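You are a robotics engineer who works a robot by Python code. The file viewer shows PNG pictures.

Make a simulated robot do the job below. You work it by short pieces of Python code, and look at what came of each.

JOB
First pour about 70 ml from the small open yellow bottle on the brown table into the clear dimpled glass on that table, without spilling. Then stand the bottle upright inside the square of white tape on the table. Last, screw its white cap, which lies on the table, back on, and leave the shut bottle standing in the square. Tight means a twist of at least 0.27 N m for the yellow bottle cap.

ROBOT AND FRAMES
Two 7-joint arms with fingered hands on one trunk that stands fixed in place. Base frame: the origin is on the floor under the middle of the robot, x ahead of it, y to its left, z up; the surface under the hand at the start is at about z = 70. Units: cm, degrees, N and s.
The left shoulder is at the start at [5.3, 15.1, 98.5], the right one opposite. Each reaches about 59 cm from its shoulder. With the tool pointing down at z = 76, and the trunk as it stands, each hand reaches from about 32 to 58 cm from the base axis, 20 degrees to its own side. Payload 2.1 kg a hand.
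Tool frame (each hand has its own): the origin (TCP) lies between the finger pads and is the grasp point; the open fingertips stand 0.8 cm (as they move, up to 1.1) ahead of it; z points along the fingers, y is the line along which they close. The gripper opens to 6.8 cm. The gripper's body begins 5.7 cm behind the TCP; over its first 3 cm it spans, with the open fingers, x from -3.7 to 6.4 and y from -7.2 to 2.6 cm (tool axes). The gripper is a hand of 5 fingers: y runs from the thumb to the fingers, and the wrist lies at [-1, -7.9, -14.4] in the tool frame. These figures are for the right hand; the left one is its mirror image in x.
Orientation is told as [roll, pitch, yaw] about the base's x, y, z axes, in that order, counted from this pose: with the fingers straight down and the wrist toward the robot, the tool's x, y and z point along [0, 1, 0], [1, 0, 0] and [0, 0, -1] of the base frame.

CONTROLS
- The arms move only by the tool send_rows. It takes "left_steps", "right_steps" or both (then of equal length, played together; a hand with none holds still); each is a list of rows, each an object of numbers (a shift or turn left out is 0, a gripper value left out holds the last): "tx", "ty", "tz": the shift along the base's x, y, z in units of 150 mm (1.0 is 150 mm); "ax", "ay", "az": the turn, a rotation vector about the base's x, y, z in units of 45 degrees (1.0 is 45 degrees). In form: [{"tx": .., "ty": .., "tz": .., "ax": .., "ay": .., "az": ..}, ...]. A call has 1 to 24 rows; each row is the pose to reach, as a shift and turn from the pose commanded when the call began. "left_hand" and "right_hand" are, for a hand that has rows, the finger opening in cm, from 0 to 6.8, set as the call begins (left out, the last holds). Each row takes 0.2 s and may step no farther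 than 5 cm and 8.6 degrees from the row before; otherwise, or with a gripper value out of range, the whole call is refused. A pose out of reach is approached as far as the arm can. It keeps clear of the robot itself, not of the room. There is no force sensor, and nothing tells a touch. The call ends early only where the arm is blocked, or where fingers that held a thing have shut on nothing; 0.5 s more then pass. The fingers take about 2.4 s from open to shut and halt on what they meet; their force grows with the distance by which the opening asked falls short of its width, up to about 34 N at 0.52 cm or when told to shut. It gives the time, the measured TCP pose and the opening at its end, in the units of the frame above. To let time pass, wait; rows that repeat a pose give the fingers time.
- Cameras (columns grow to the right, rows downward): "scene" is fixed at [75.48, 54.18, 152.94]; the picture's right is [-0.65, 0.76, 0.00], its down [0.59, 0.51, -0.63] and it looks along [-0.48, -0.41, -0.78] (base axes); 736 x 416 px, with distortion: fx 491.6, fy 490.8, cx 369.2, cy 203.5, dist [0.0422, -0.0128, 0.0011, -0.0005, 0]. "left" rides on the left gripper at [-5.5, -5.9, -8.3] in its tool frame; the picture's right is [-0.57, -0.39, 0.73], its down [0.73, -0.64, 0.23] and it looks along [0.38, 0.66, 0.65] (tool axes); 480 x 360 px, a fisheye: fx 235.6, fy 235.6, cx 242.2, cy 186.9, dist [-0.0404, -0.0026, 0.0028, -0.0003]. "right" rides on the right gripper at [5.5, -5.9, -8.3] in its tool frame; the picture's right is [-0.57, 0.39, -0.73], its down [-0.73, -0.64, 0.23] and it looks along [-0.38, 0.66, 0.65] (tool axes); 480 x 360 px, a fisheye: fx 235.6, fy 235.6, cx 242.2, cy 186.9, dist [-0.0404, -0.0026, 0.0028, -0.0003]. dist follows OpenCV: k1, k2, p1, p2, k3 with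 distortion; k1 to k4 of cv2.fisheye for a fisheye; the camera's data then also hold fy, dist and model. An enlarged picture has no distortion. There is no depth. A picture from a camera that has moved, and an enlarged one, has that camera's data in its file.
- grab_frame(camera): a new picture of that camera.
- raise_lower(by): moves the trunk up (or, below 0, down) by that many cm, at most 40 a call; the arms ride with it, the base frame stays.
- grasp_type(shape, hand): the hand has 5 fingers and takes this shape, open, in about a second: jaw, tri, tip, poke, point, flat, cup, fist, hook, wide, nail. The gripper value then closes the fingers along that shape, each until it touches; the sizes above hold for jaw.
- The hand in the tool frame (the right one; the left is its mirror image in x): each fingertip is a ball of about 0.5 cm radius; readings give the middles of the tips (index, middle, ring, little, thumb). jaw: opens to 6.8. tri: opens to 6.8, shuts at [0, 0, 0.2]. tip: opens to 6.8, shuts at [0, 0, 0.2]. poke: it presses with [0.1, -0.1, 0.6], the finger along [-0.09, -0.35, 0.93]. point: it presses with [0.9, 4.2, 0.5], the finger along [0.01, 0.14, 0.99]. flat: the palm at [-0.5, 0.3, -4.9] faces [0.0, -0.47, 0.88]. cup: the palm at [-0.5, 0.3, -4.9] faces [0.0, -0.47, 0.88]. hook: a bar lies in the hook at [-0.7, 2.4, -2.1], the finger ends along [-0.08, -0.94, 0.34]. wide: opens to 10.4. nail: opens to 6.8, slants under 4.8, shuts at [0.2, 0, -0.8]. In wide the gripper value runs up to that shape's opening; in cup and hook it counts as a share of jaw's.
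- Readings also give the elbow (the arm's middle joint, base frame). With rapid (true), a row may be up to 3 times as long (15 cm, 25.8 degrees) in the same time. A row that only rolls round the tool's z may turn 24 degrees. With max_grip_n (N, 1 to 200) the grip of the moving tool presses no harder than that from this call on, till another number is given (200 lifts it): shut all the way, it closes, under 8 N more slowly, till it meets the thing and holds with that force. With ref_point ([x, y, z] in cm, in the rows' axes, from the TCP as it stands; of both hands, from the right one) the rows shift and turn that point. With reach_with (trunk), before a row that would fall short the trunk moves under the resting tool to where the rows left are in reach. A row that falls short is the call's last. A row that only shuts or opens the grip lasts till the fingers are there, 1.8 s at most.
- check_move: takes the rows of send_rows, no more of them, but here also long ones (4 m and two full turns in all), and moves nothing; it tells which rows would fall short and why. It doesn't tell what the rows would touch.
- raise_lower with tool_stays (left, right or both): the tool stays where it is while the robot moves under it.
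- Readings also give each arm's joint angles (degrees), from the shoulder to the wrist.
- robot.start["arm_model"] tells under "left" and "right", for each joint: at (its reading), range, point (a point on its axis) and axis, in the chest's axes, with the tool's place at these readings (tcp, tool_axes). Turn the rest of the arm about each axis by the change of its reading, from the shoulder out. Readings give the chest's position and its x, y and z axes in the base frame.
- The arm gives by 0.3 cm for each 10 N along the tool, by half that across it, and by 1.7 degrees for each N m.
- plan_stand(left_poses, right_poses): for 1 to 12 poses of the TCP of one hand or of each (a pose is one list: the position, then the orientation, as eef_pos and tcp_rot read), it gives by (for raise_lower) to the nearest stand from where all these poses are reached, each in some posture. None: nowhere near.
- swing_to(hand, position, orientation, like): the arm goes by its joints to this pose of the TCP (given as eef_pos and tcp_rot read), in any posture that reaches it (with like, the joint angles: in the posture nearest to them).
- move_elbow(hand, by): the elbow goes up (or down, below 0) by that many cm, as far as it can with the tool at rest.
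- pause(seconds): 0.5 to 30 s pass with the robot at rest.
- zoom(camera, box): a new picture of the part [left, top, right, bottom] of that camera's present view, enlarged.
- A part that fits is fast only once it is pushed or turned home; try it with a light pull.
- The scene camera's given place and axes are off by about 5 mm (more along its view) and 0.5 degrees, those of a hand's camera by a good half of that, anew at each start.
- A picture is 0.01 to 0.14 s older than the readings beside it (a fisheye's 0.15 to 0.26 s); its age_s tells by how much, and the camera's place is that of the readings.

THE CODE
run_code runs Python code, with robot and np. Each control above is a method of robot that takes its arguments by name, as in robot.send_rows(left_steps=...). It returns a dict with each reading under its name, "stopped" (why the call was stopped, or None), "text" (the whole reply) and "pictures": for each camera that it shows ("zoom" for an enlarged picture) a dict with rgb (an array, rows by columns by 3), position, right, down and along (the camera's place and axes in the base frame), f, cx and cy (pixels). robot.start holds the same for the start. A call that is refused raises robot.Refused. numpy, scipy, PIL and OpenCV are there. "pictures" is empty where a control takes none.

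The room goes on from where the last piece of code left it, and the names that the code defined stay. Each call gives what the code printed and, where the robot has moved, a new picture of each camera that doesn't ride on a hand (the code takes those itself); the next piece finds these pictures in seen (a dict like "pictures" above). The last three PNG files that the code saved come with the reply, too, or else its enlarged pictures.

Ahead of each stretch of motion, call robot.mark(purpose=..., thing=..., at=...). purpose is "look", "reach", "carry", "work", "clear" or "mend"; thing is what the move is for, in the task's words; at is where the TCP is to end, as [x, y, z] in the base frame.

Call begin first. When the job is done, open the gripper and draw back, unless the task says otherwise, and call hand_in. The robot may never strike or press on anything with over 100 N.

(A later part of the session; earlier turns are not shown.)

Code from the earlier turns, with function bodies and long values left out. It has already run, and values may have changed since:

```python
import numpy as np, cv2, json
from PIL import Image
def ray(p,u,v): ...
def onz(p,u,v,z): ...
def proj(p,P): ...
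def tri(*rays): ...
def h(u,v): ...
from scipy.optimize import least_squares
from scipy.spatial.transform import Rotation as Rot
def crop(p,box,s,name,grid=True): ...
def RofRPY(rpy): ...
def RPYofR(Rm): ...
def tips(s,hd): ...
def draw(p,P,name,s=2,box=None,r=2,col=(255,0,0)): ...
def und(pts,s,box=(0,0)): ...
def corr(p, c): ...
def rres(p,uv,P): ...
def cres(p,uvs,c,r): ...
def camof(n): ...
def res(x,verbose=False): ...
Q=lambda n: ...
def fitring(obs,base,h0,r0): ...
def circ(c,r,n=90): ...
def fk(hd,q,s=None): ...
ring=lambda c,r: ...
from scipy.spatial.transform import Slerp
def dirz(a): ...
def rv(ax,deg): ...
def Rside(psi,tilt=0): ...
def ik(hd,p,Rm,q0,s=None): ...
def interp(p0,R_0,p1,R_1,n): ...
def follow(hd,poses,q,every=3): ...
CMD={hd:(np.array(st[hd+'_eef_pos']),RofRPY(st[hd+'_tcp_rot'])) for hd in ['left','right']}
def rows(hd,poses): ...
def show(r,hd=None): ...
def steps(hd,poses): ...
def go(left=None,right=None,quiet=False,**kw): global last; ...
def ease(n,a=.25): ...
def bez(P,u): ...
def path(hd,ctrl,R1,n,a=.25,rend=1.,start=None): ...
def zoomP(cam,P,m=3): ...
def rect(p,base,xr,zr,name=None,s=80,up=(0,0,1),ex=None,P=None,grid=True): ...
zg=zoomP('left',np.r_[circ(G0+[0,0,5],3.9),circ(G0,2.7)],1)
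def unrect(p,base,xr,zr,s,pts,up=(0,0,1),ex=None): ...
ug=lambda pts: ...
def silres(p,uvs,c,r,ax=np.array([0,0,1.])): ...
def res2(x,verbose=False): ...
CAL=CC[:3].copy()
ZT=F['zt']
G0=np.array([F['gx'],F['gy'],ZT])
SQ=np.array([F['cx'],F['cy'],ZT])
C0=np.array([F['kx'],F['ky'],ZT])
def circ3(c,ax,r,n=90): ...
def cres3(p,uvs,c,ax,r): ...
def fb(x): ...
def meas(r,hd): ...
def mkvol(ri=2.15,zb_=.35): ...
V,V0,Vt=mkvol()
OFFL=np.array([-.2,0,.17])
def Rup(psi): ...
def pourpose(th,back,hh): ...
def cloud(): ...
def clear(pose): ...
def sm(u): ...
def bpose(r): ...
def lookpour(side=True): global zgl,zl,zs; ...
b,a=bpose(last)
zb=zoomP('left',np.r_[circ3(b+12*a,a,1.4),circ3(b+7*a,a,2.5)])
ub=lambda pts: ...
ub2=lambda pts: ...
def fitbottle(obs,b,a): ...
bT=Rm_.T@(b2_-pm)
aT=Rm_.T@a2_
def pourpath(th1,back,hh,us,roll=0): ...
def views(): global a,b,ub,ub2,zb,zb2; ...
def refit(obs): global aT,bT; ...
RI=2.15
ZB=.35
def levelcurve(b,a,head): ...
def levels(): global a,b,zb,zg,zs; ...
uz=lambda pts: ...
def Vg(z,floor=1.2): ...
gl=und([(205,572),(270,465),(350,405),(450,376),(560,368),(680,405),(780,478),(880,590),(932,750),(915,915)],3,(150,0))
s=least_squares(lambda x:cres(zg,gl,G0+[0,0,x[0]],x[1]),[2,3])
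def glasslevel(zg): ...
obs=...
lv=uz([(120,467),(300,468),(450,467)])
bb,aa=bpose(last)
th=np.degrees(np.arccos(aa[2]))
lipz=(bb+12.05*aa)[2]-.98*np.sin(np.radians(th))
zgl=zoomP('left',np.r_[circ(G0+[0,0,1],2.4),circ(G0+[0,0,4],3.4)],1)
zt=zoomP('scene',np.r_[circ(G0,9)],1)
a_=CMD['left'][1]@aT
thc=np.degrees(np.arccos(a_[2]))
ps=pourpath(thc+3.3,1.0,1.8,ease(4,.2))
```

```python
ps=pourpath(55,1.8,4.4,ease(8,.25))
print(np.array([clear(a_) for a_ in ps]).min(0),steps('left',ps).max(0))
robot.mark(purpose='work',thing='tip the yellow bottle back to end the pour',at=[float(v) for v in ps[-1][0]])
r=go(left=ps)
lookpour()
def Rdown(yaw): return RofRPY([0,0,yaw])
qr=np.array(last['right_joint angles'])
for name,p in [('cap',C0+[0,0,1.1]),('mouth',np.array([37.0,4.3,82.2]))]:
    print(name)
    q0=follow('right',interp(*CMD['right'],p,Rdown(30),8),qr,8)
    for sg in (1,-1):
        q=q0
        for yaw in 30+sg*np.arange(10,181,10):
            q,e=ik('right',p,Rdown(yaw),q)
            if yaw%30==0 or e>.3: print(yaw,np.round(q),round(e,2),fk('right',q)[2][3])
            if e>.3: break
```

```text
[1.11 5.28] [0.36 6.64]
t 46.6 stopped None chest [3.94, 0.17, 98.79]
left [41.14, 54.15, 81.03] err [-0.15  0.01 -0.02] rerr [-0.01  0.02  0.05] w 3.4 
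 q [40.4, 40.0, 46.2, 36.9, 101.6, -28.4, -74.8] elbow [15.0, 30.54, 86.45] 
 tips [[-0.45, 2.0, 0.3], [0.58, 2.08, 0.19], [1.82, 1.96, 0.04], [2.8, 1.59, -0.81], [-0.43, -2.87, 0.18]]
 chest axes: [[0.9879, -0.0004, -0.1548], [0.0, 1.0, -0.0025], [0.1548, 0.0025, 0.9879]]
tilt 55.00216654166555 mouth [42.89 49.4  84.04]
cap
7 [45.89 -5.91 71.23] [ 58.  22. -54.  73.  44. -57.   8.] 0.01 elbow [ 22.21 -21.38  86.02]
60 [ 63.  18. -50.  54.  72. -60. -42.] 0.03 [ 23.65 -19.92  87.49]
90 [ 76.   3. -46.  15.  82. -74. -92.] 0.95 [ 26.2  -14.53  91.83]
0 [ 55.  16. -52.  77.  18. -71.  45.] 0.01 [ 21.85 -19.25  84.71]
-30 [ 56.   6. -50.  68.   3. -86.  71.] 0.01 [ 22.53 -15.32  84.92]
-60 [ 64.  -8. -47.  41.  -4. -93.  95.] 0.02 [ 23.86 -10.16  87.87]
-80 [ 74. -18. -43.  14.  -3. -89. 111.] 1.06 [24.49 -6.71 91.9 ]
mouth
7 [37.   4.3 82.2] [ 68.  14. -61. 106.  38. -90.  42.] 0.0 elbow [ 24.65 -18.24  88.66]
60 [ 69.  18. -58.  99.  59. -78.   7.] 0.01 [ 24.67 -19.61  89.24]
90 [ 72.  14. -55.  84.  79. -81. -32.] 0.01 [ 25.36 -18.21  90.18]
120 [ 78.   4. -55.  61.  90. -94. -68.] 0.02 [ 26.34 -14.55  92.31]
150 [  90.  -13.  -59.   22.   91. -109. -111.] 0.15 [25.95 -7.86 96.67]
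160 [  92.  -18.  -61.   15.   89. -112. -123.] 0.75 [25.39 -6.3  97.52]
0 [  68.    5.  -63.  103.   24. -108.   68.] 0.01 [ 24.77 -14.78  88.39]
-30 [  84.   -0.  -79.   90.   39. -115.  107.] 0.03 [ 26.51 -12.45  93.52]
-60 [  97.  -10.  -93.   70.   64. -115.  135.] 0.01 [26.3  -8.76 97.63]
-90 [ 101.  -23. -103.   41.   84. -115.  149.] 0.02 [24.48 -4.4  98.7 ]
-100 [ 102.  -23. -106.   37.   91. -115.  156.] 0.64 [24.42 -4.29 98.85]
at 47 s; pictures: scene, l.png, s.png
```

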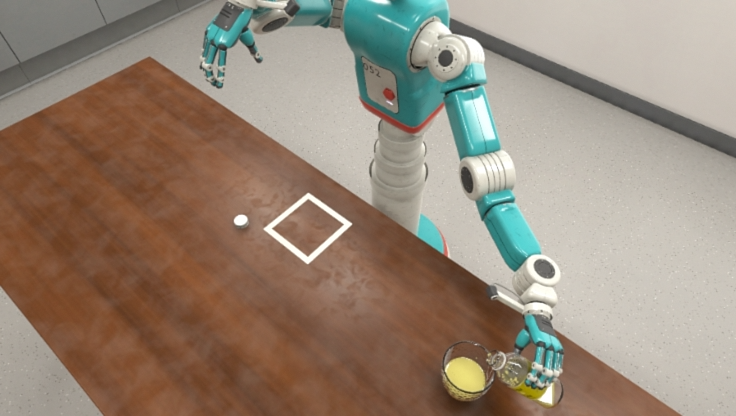

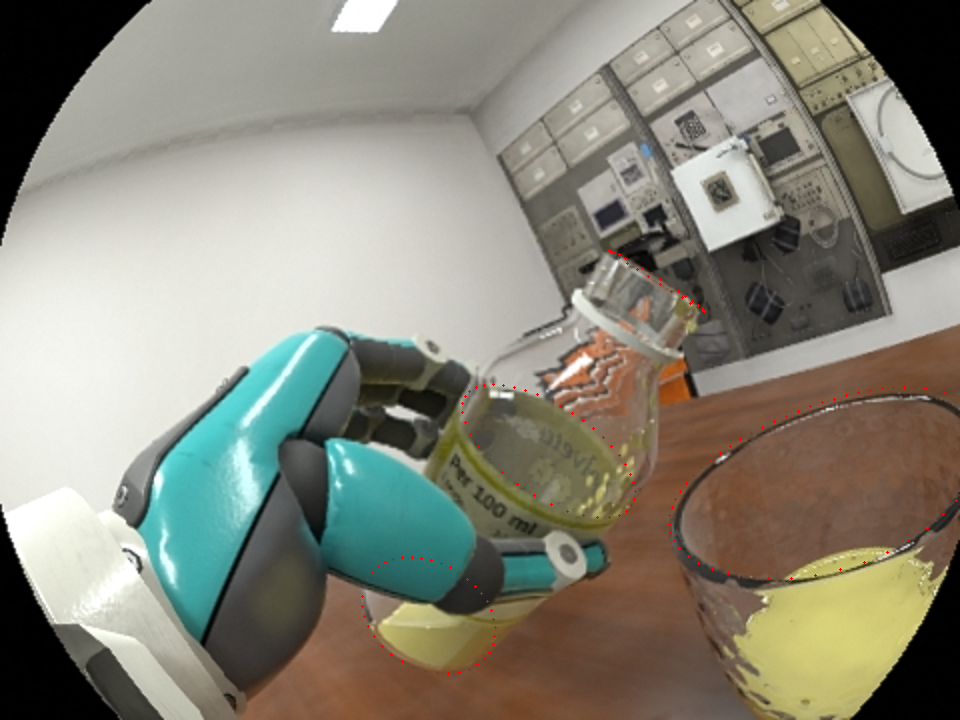

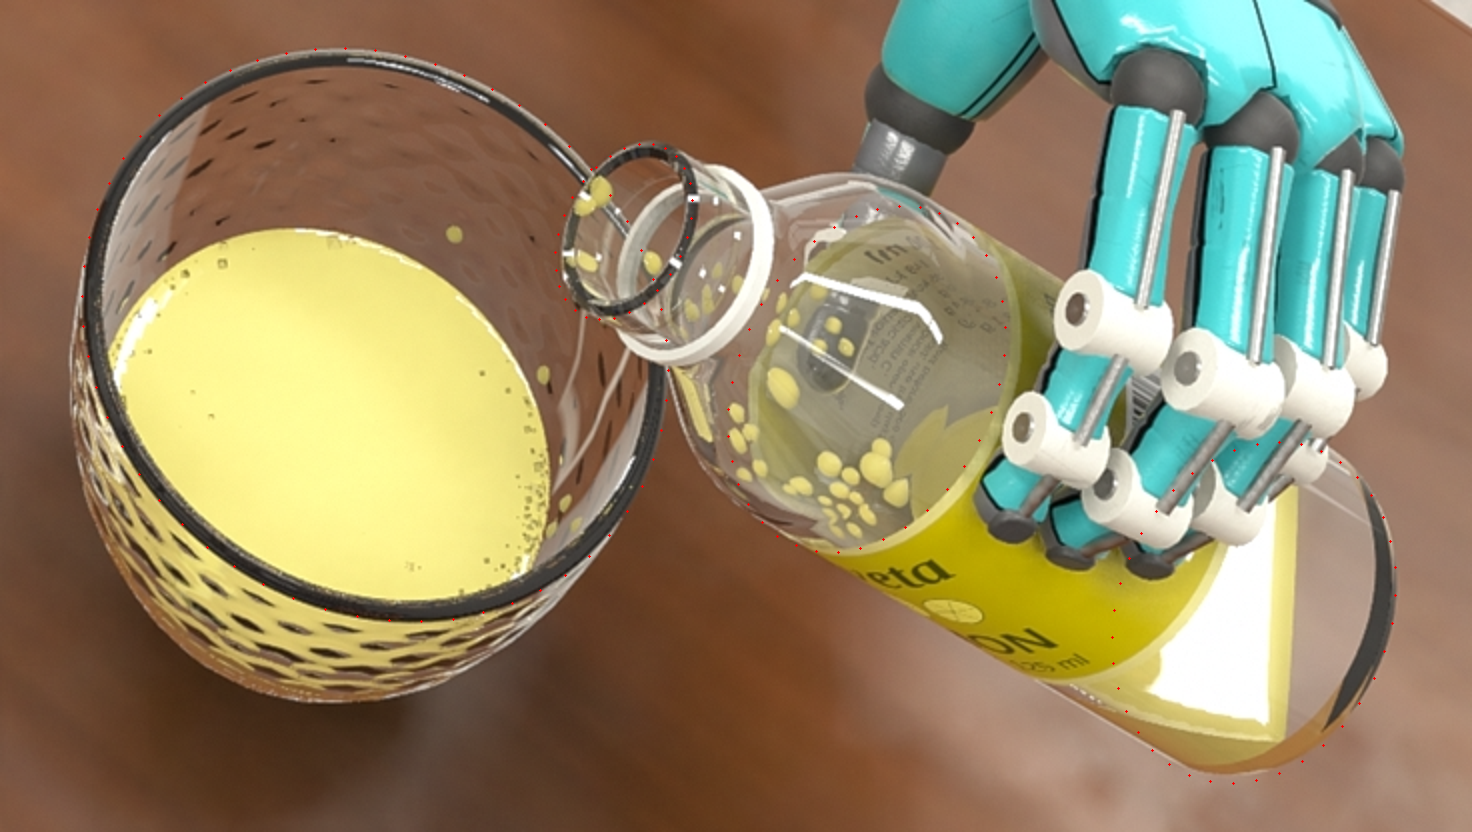

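```python
BS=np.array([37.2,4.5,ZT])
Rs=Rup(-45);pset=BS-Rs@bT-OFFL
p0,R_0=CMD['left'];a_=R_0@aT;th0=np.degrees(np.arccos(a_[2]));hx=np.cross([0,0,1],a_)
Ru=rv(hx,-th0)@R_0;sl=Slerp([0,1],Rot.from_matrix([Ru,Rs]))
pe=pset+[0,0,1.5]
ctrl=[p0,p0+[-1.2,1.5,3.5],[33,55,92],[35,33,89],pe+[0,2,8],pe]
n=24;ps=[]
for i,u in enumerate(ease(n,.15)):
    tt=(i+1)/n
    ps.append((bez(ctrl,u),rv(hx,th0*(1-sm(tt/.5)))@sl(sm((tt-.22)/.75)).as_matrix()))
print(np.array([clear(a_) for a_ in ps]).T,steps('left',ps).max(0))
YP=50
pcap=C0+[0,0,1.0]
pr=path('right',[[44,-4,97],pcap+[0,0,13],pcap+[0,0,4.5]],Rdown(YP),24,a=.3)
ck=robot.check_move(left_steps=rows('left',ps),right_steps=rows('right',pr))['text'];print(ck)
if ck.startswith('every') and min(clear(a_)[0] for a_ in ps)>1 and steps('left',ps).max(0)[1]<8.6:
    robot.mark(purpose='carry',thing='yellow bottle to the square of white tape',at=[float(v) for v in pset])
    r=go(left=ps,right=pr)
    views()
    P=np.r_[circ3(b+12.05*a,a,1.19,30),circ3(b,a,2.35,40)]
    zs=zoomP('scene',P,6);draw(zs,P,'s.png',2,None,1)
```

```text
[[ 1.28  1.77  2.32  3.18  4.03  4.1   3.6   2.95  2.99  3.6   4.75  6.65  8.71 10.38 12.99 16.27 19.9  22.16 23.05 23.97 24.71 24.94 24.99 25.04]
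 [ 5.33  5.55  6.01  6.8   7.66  8.56  9.45 10.29 11.02 11.58 11.91 11.96 11.77 11.38 10.81 10.06  9.13  8.04  6.77  5.34  3.78  2.55  1.77  1.5 ]] [4.34 6.99]
every row is in reach
left fingertips at the last pose, as now bent (base frame): [[39.9, 4.2, 78.3], [39.9, 4.5, 77.2], [39.9, 4.8, 76.1], [39.5, 5.7, 75.1], [35.0, 3.7, 77.8]]
right fingertips at the last pose, as now bent (base frame): [[47.8, -2.8, 75.5], [48.7, -3.5, 75.4], [49.6, -4.2, 75.7], [50.2, -5.0, 76.9], [43.2, -9.0, 75.5]]
t 53.1 stopped None chest [3.93, -0.02, 98.66]
left [37.99, 4.38, 77.76] err [-0.06 -0.02  0.1 ] rerr [0.18 0.25 0.1 ] w 3.4 
 q [9.2, 21.1, -13.3, 101.6, 94.0, -29.5, 9.8] elbow [7.78, 22.54, 77.98] 
 tips [[-0.45, 2.0, 0.3], [0.58, 2.08, 0.19], [1.82, 1.96, 0.04], [2.81, 1.7, -0.81], [-0.43, -2.87, 0.18]]
right [45.69, -6.07, 75.57] err [-0.2  -0.16 -0.06] rerr [-0.  -0.  -0.1] w 6.8 
 q [68.4, 27.5, -59.2, 73.9, 68.6, -60.0, -14.3] elbow [23.49, -23.31, 89.22] 
 tips [[0.43, 3.82, 0.17], [-0.75, 3.95, 0.29], [-1.82, 3.89, -0.05], [-2.71, 3.71, -1.2], [-0.02, -3.96, 0.13]]
 chest axes: [[0.9878, 0.0, -0.1554], [0.0, 1.0, -0.0002], [0.1554, 0.0002, 0.9878]]
at 53 s; pictures: scene, zb.png, zb2.png, s.png
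```

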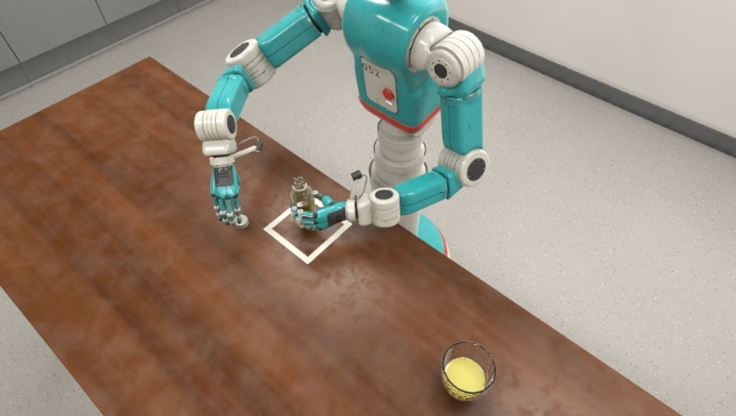

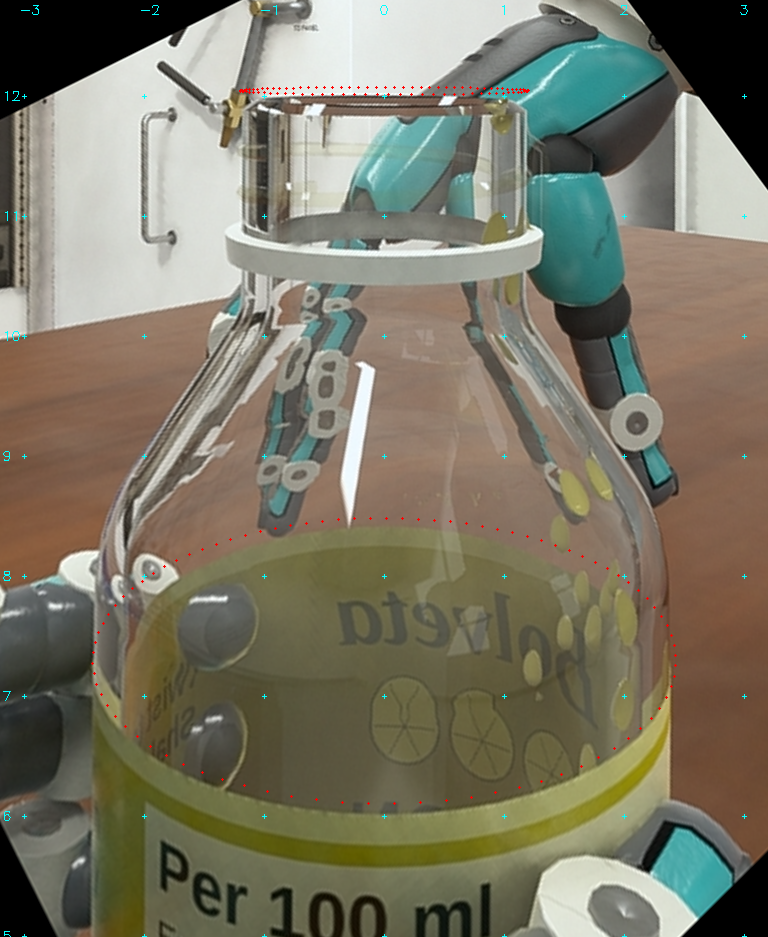

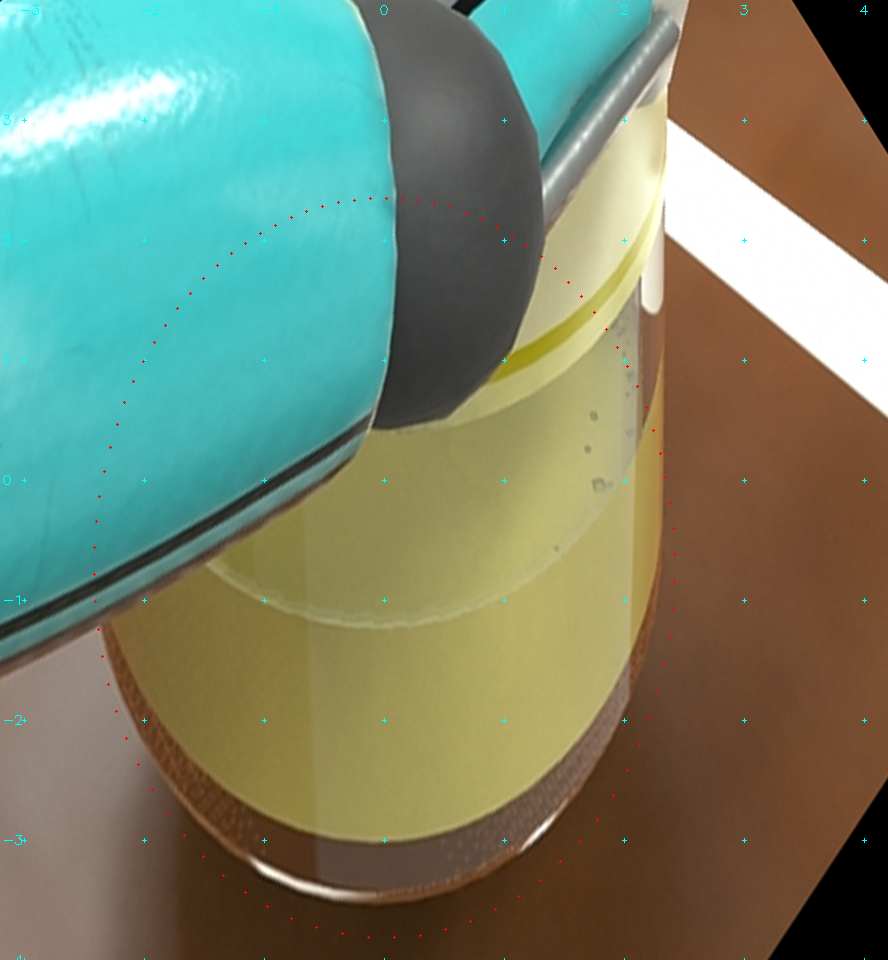

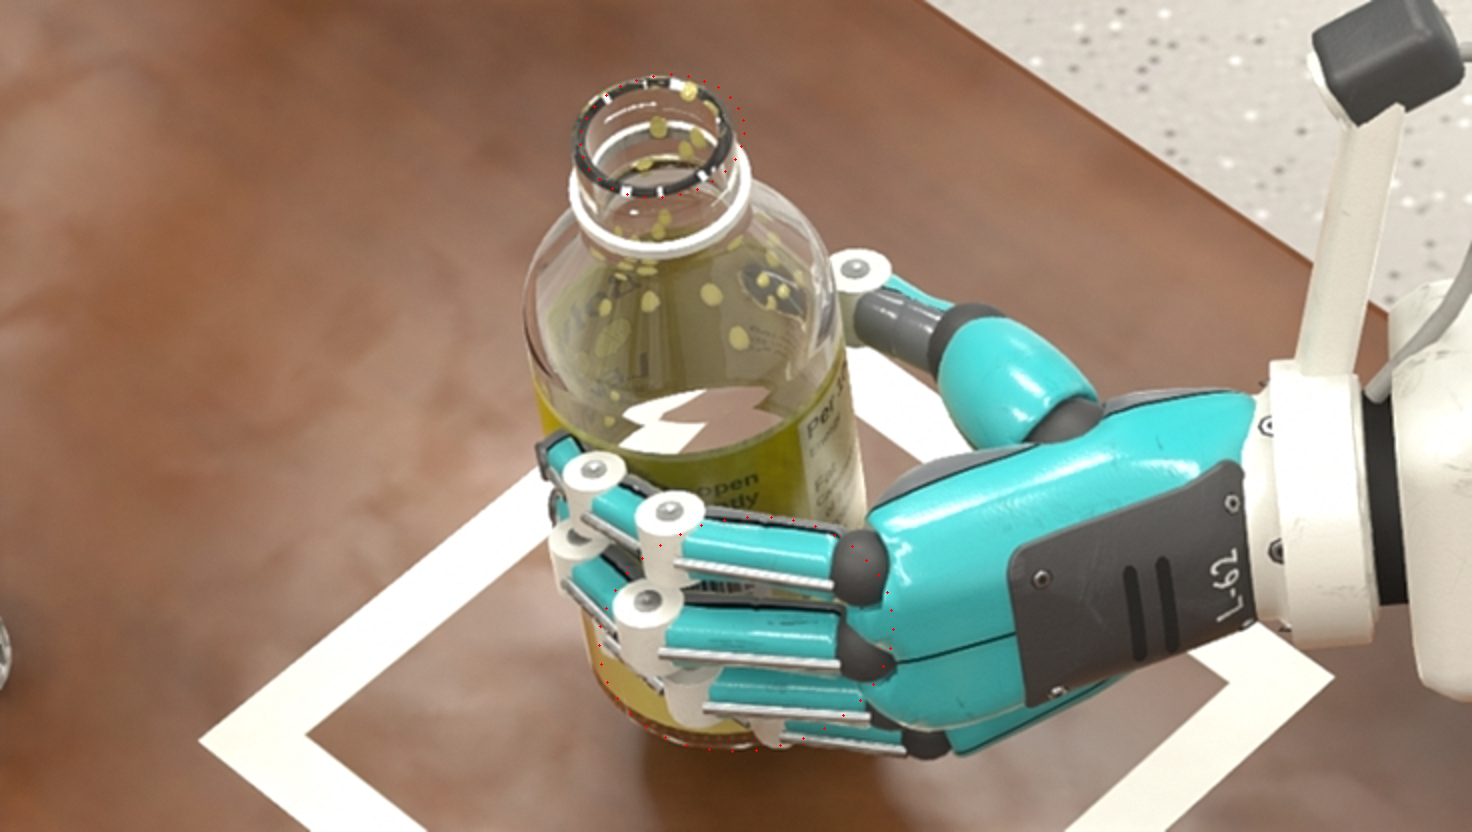

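```python
robot.mark(purpose='carry',thing='yellow bottle to the square of white tape',at=[float(v) for v in pset])
r=go(left=path('left',[pset],Rs,4,a=.4))
robot.mark(purpose='reach',thing='white cap',at=[float(v) for v in pcap])
r=last=robot.grasp_type(shape='tri',hand='right');show(r)
b,a=bpose(last);print(b,a*57.3)
Pc=np.r_[circ(C0,1.41,30),circ(C0+[0,0,1.09],1.39,30)]
Pb=np.r_[circ3(b+12.05*a,a,1.19,30),circ3(b,a,2.35,40)]
f=robot.grab_frame(camera='right')['pictures']['right'];draw(corr(f,CAL[2]),np.r_[Pc,Pb,tips(last,'right')],'r.png',2,None,1)
zc=zoomP('right',Pc,6);draw(zc,Pc,'rc.png',2,None,1)
zs=zoomP('scene',np.r_[Pc,Pb,tips(last,'right')],4);draw(zs,np.r_[Pc,Pb,tips(last,'right')],'s.png',2,None,1)
```

```text
t 54.1 stopped None chest [3.92, -0.02, 98.67]
left [37.86, 4.31, 76.25] err [-0.19 -0.09  0.09] rerr [-0.01  0.22  0.18] w 3.4 
 q [8.6, 18.7, -12.0, 98.0, 97.9, -31.3, 2.7] elbow [7.65, 21.68, 77.66] 
 tips [[-0.45, 2.0, 0.3], [0.58, 2.08, 0.19], [1.82, 1.96, 0.04], [2.81, 1.7, -0.81], [-0.43, -2.87, 0.18]]
 chest axes: [[0.9879, 0.0, -0.1553], [0.0, 1.0, -0.0001], [0.1553, 0.0001, 0.9879]]
t 55.0 stopped None chest [3.91, -0.01, 98.67]
left [37.87, 4.31, 76.25] err [-0.18 -0.09  0.09] rerr [0.1  0.14 0.09] w 3.4 
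 q [8.6, 18.7, -12.1, 98.0, 97.8, -31.3, 2.8] elbow [7.65, 21.68, 77.66] 
 tips [[-0.45, 2.0, 0.3], [0.58, 2.08, 0.19], [1.82, 1.96, 0.04], [2.81, 1.7, -0.81], [-0.43, -2.87, 0.18]]
right [45.69, -6.03, 75.61] err [-0.2  -0.12 -0.02] rerr [ 0.06  0.08 -0.1 ] w 6.41 
 q [68.4, 27.4, -59.2, 73.8, 68.6, -60.0, -14.3] elbow [23.49, -23.31, 89.22] 
 tips [[0.57, 3.84, 0.14], [-0.62, 3.95, 0.28], [-1.66, -0.49, -3.29], [-2.45, -0.59, -3.72], [-0.02, -3.96, 0.13]]
 chest axes: [[0.9879, 0.0, -0.1552], [0.0, 1.0, -0.0002], [0.1552, 0.0002, 0.9879]]
[37.2   4.42 70.06] [ 0.15 -0.07 57.3 ]
at 55 s; pictures: scene, r.png, rc.png, s.png
```

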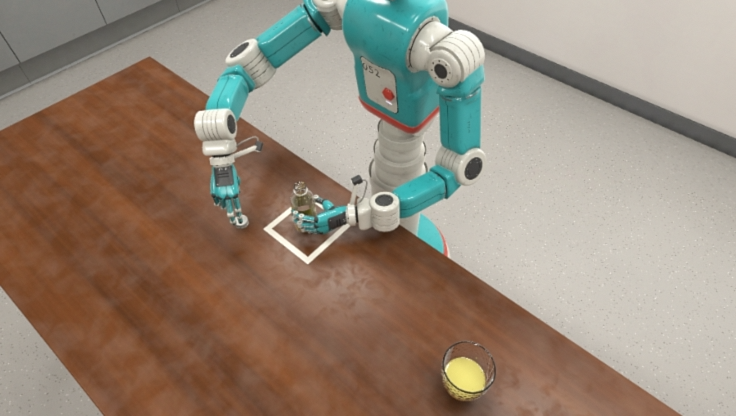

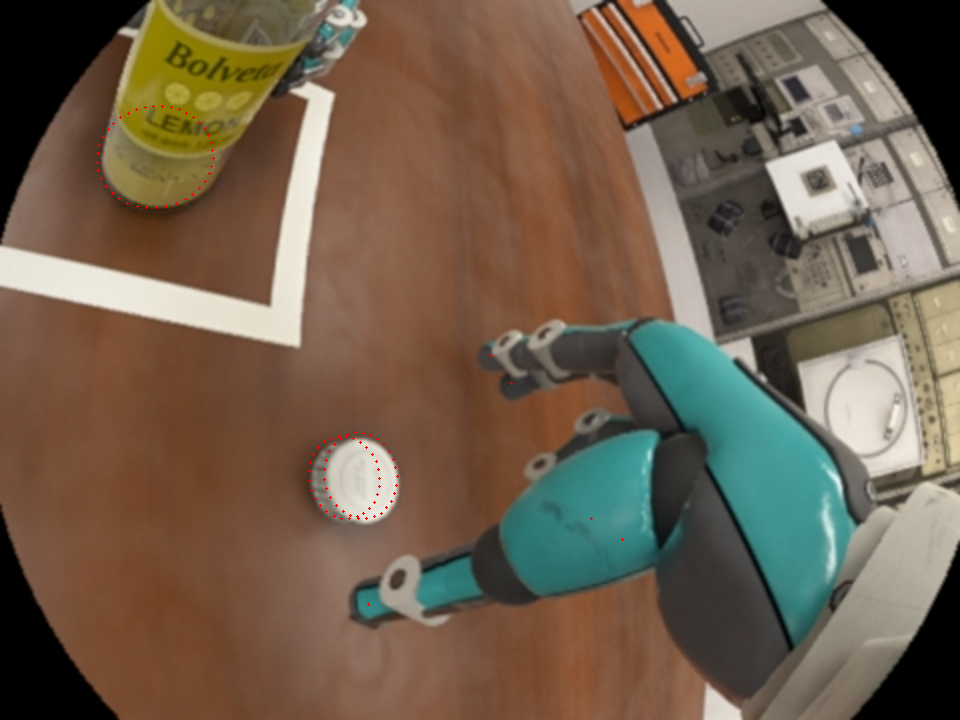

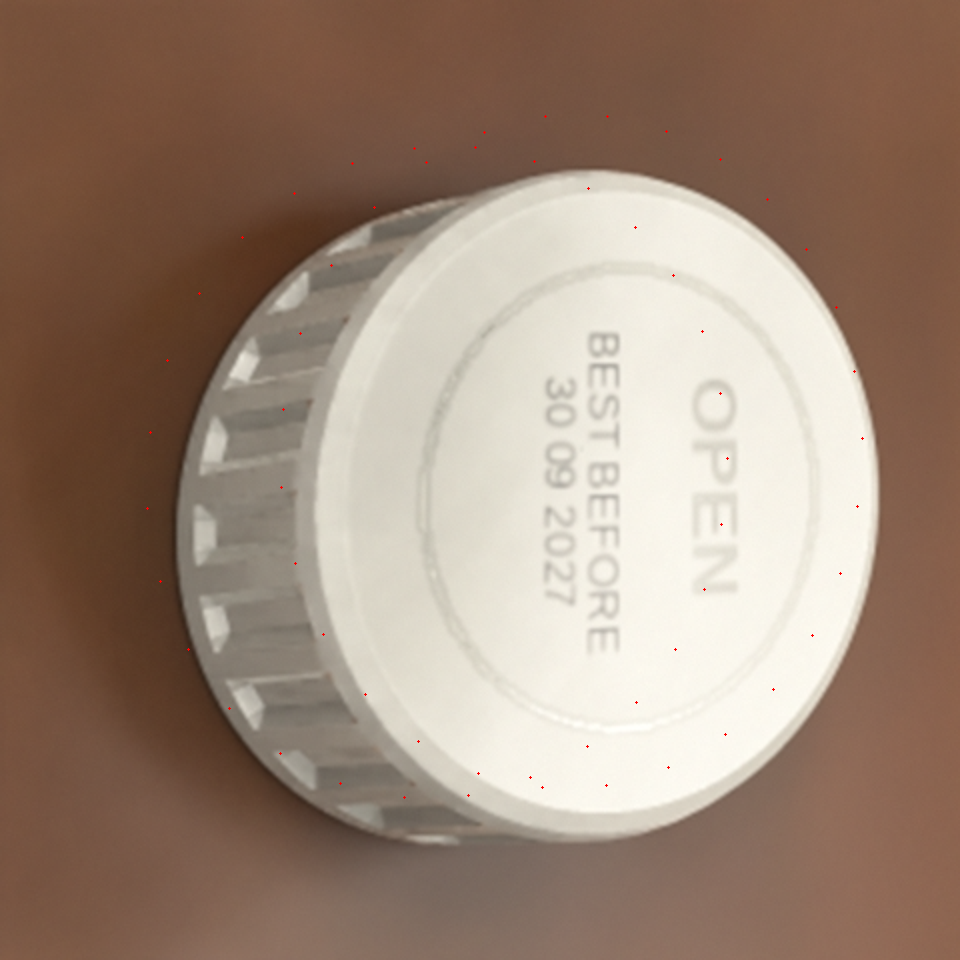

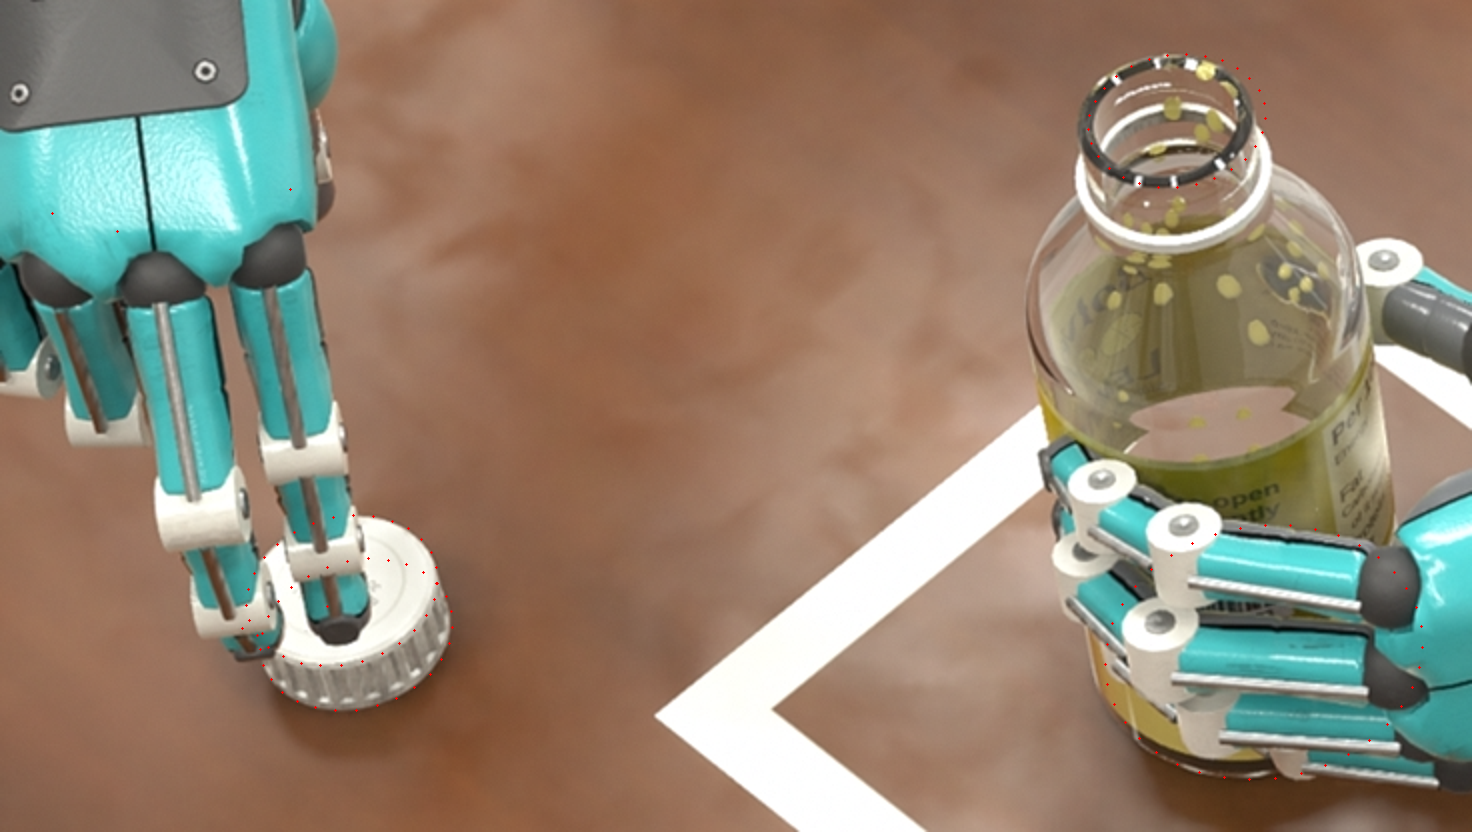

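```python
ct=und([(600,169),(880,490),(580,841),(297,520),(790,240),(790,745),(385,280),(390,760)],2)
cb=und([(177,540),(232,335),(240,725),(330,240)],2)
s=least_squares(lambda x:np.r_[cres(zc,ct,np.r_[x[:2],ZT+1.04],x[2]),cres(zc,cb,np.r_[x[:2],ZT+x[3]],x[2])],[*C0[:2],1.4,0]);print(s.x,s.fun,C0)
Cr=np.r_[s.x[:2],ZT]
sqc=np.array([SQ+[6.49,-6.49,0],SQ+[6.49,6.49,0],SQ+[5.29,-5.29,0],SQ+[5.29,5.29,0]])
zq=zoomP('right',sqc,6);draw(zq,sqc,'rq.png',2,None,2)
views()
zr=zoomP('right',np.r_[circ3(b,a,2.6),circ3(b+3*a,a,2.5)],2);_=rect(zr,b,(-3.2,3.2),(-4.5,3),'zr.png',120,P=np.r_[circ3(b,a,2.31),circ3(b+1.78*a,a,2.2),circ3(b+3.24*a,a,2.36)])
draw(zq,sqc,'rq2.png',2,None,2);Image.open('zb.png').save('zb_.png')
```

```text
[46.02 -6.12  1.4   0.01] [-0.02 -0.01 -0.01  0.02  0.03 -0.   -0.02  0.02  0.    0.01 -0.02 -0.  ] [45.89 -5.91 70.13]
at 55 s; pictures: zr.png, rq2.png, zb_.png
```

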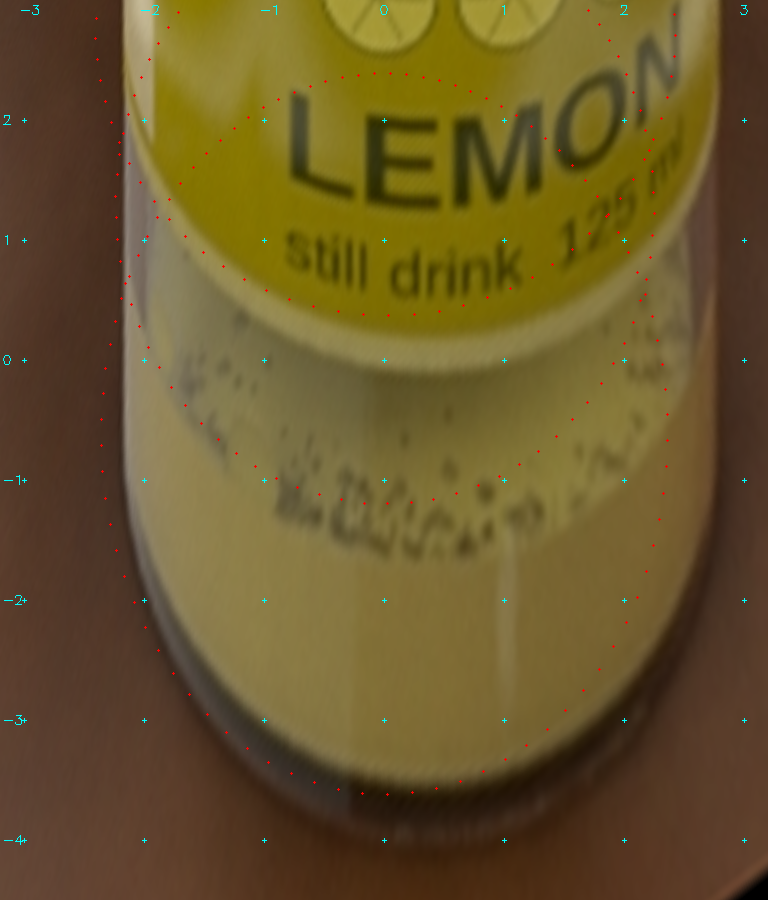

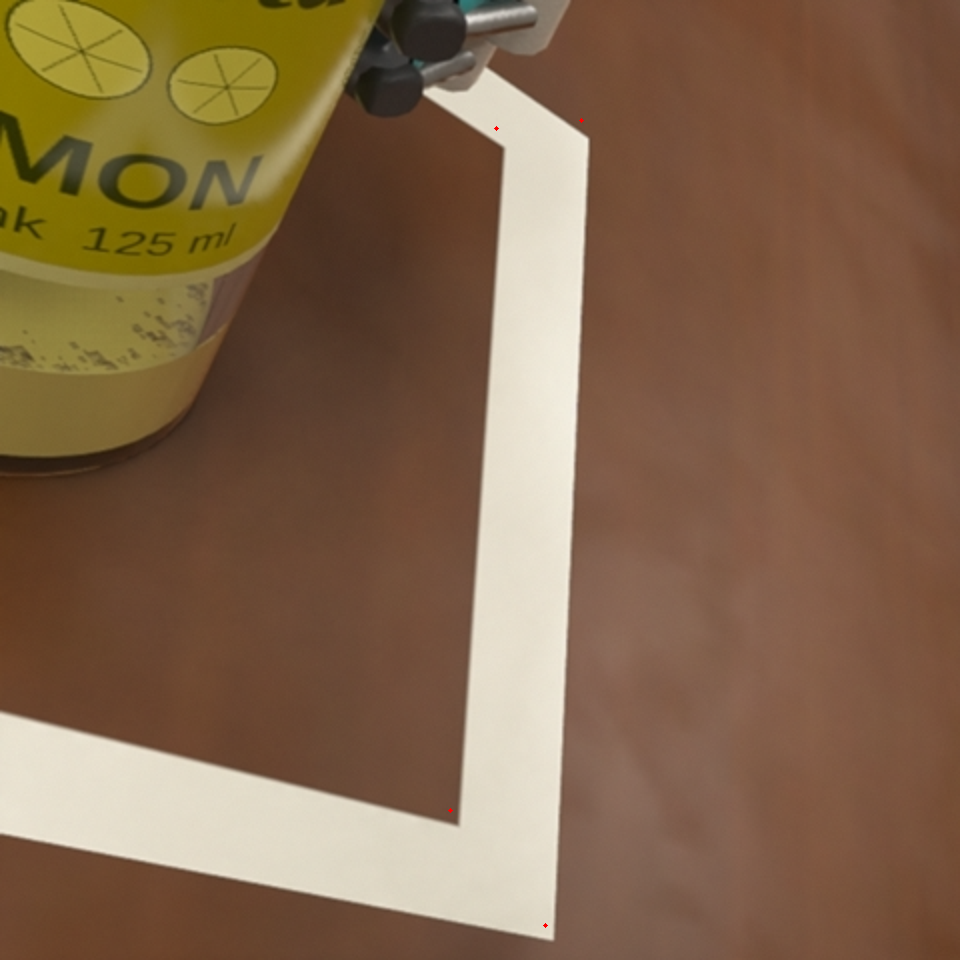

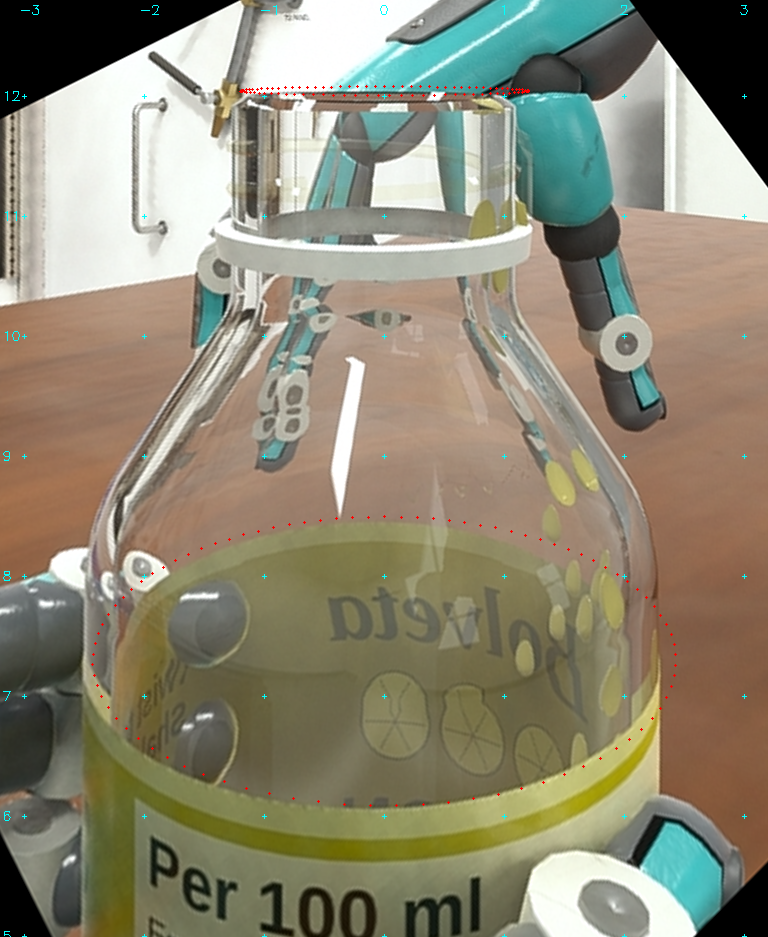

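```python
pcap=np.array([46.17,-5.94,71.05])
robot.mark(purpose='reach',thing='white cap',at=[float(v) for v in pcap])
r=go(right=path('right',[pcap+[0,0,2],pcap],Rdown(YP),5,a=.4),right_hand=4.4)
r=go(right=[CMD['right']],right_hand=0,max_grip_n=16)
print(r['left_gripper_width'],r['left_fingertips'])
pm,Rm_=meas(last,'right')
cT=np.array([0,0,.9]);kT=np.array([0,0,-1.])
def cpose(r):
    pm,Rm_=meas(r,'right');return pm+Rm_@cT,Rm_@kT
def capP(c,k): return np.r_[circ3(c,k,1.4,40),circ3(c+1.04*k,k,1.4,40)]
Pc=capP(*cpose(last))
zc=zoomP('right',Pc,14);draw(zc,np.r_[Pc,tips(last,'right')],'rc.png',2,None,1)
zs=zoomP('scene',Pc,12);draw(zs,np.r_[Pc,tips(last,'right')],'s.png',2,None,1)
```

```text
t 56.5 stopped None chest [3.89, -0.02, 98.67]
right [45.84, -6.04, 71.0] err [-0.33 -0.1  -0.05] rerr [ 0.13  0.15 -0.1 ] w 4.6 
 q [63.9, 23.9, -59.8, 65.0, 68.3, -53.2, -21.2] elbow [23.27, -21.92, 87.82] 
 tips [[0.67, 2.63, 0.28], [-0.62, 2.58, 0.35], [-1.71, -0.5, -3.61], [-2.42, -0.55, -4.03], [0.01, -3.07, 0.17]]
 chest axes: [[0.9879, 0.0, -0.1551], [0.0, 1.0, -0.0001], [0.1551, 0.0001, 0.9879]]
t 58.8 stopped None chest [3.86, 0.07, 98.72]
right [45.96, -5.99, 71.15] err [-0.21 -0.05  0.1 ] rerr [ 0.06  0.08 -0.1 ] w 0.29 
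 q [64.0, 23.9, -59.8, 65.1, 68.3, -53.3, -21.1] elbow [23.27, -21.92, 87.82] 
 tips [[0.57, 0.31, 0.3], [-0.63, 0.46, 0.24], [-1.49, -0.52, -4.0], [-2.26, -0.55, -4.43], [0.07, -0.96, 0.12]]
 chest axes: [[0.988, 0.0, -0.1546], [0.0, 1.0, -0.0002], [0.1546, 0.0002, 0.988]]
3.4 [[-0.45, 2.0, 0.3], [0.58, 2.08, 0.19], [1.82, 1.96, 0.04], [2.85, 1.62, -0.79], [-0.5, -2.91, 0.18]]
at 59 s; pictures: scene, rc.png, s.png
```

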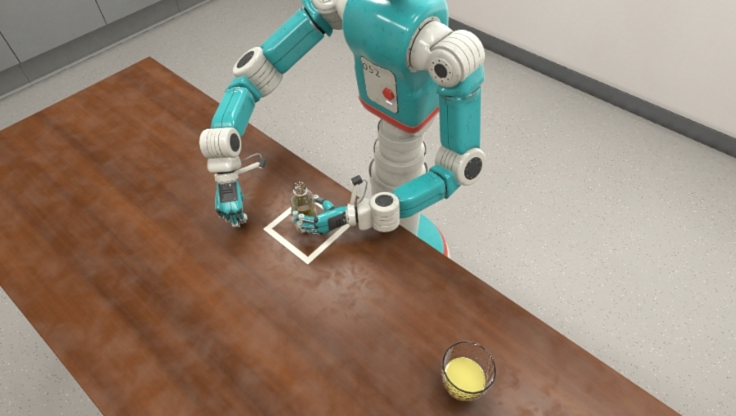

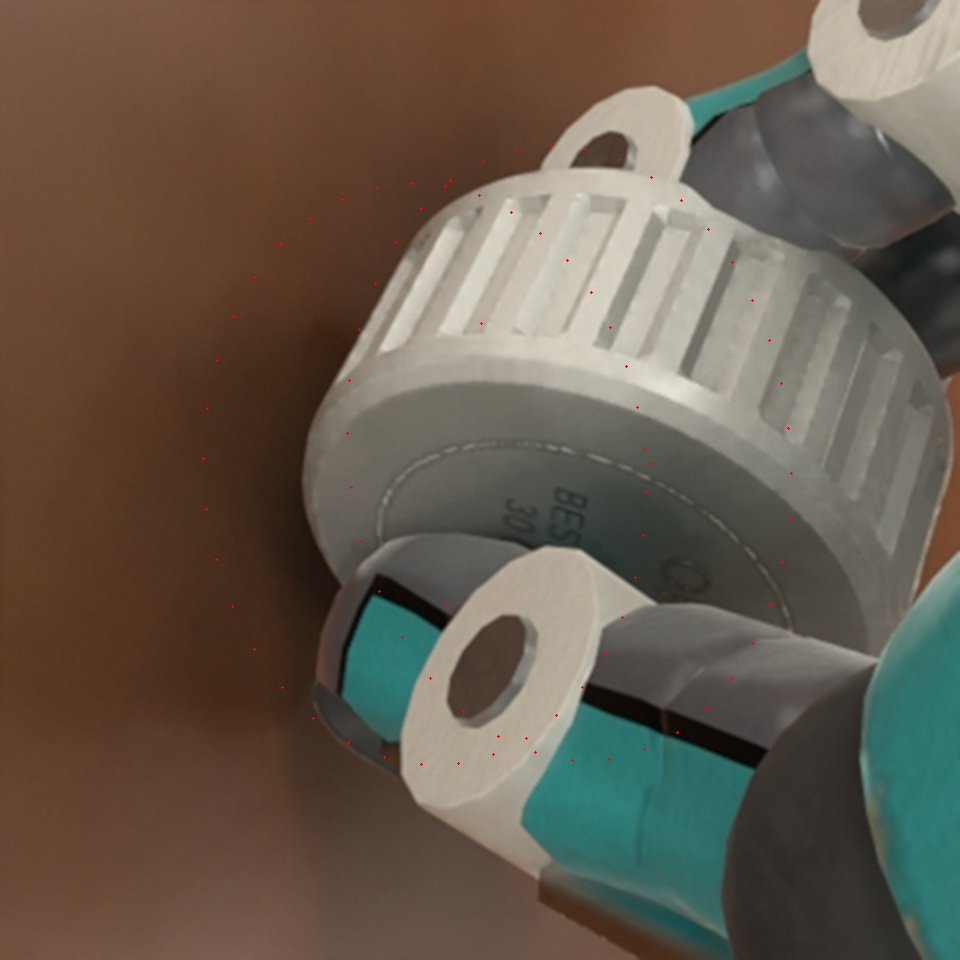

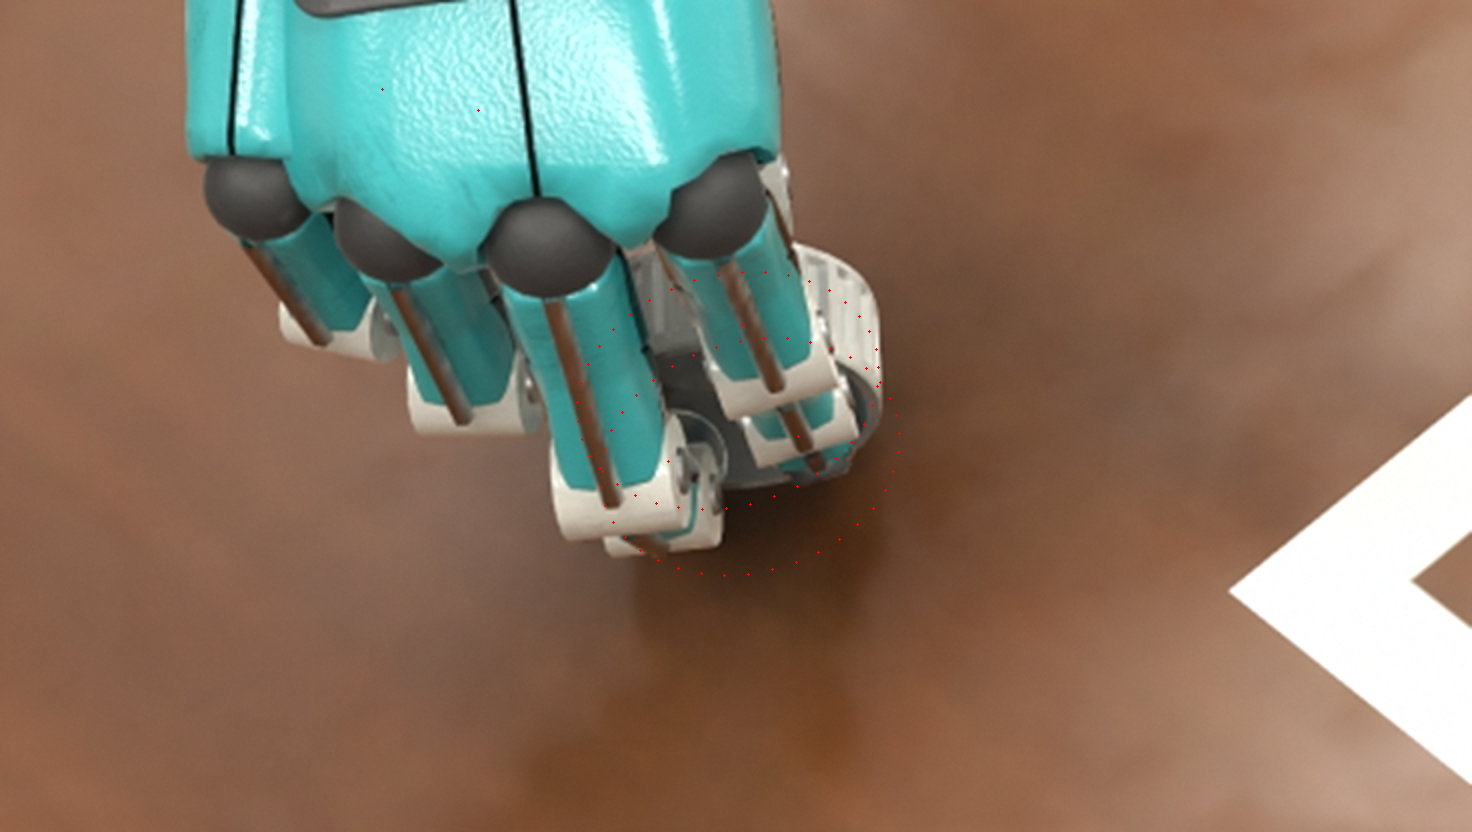

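```python
pm,Rm_=meas(last,'right')
obs=[(zc,und([(302,480),(480,335),(700,390),(870,550)],2),1.03,1.4),(zc,und([(318,490),(480,380),(700,430),(850,590)],2),1.1,1.31),(zc,und([(378,520),(520,441),(700,500),(790,620)],2),1.1,.97),(zc,und([(430,215),(590,167),(860,270),(952,430)],2),0,1.4)]
c,k=fitbottle(obs,pm+Rm_@[0,.5,-.3],Rm_@[0,-1,0])
cT=Rm_.T@(c-pm);kT=Rm_.T@k;print(c,k,'tool',cT,kT,'lowest',capP(c,k)[:,2].min())
Pc=capP(c,k)
draw(zc,np.r_[Pc,tips(last,'right')],'rc.png',2,None,1)
draw(zs,np.r_[Pc,tips(last,'right')],'s.png',2,None,1)
zl=zoomP('left',Pc,20);_=rect(zl,np.r_[pm[:2],ZT],(-5,5),(-2,6),'l.png',90,P=np.r_[Pc,tips(last,'right')])
```

```text
res [ 0.   -0.01  0.03  0.05  0.01 -0.03 -0.04  0.02 -0.03  0.01 -0.06 -0.02 -0.02  0.    0.02  0.04 -0.02]
[46.3  -5.76 71.5 ] [-0.64 -0.77  0.1 ] tool [-0.11  0.39 -0.35] [-0.01 -1.   -0.1 ] lowest 70.10562893858344
at 59 s; pictures: rc.png, s.png, l.png
```

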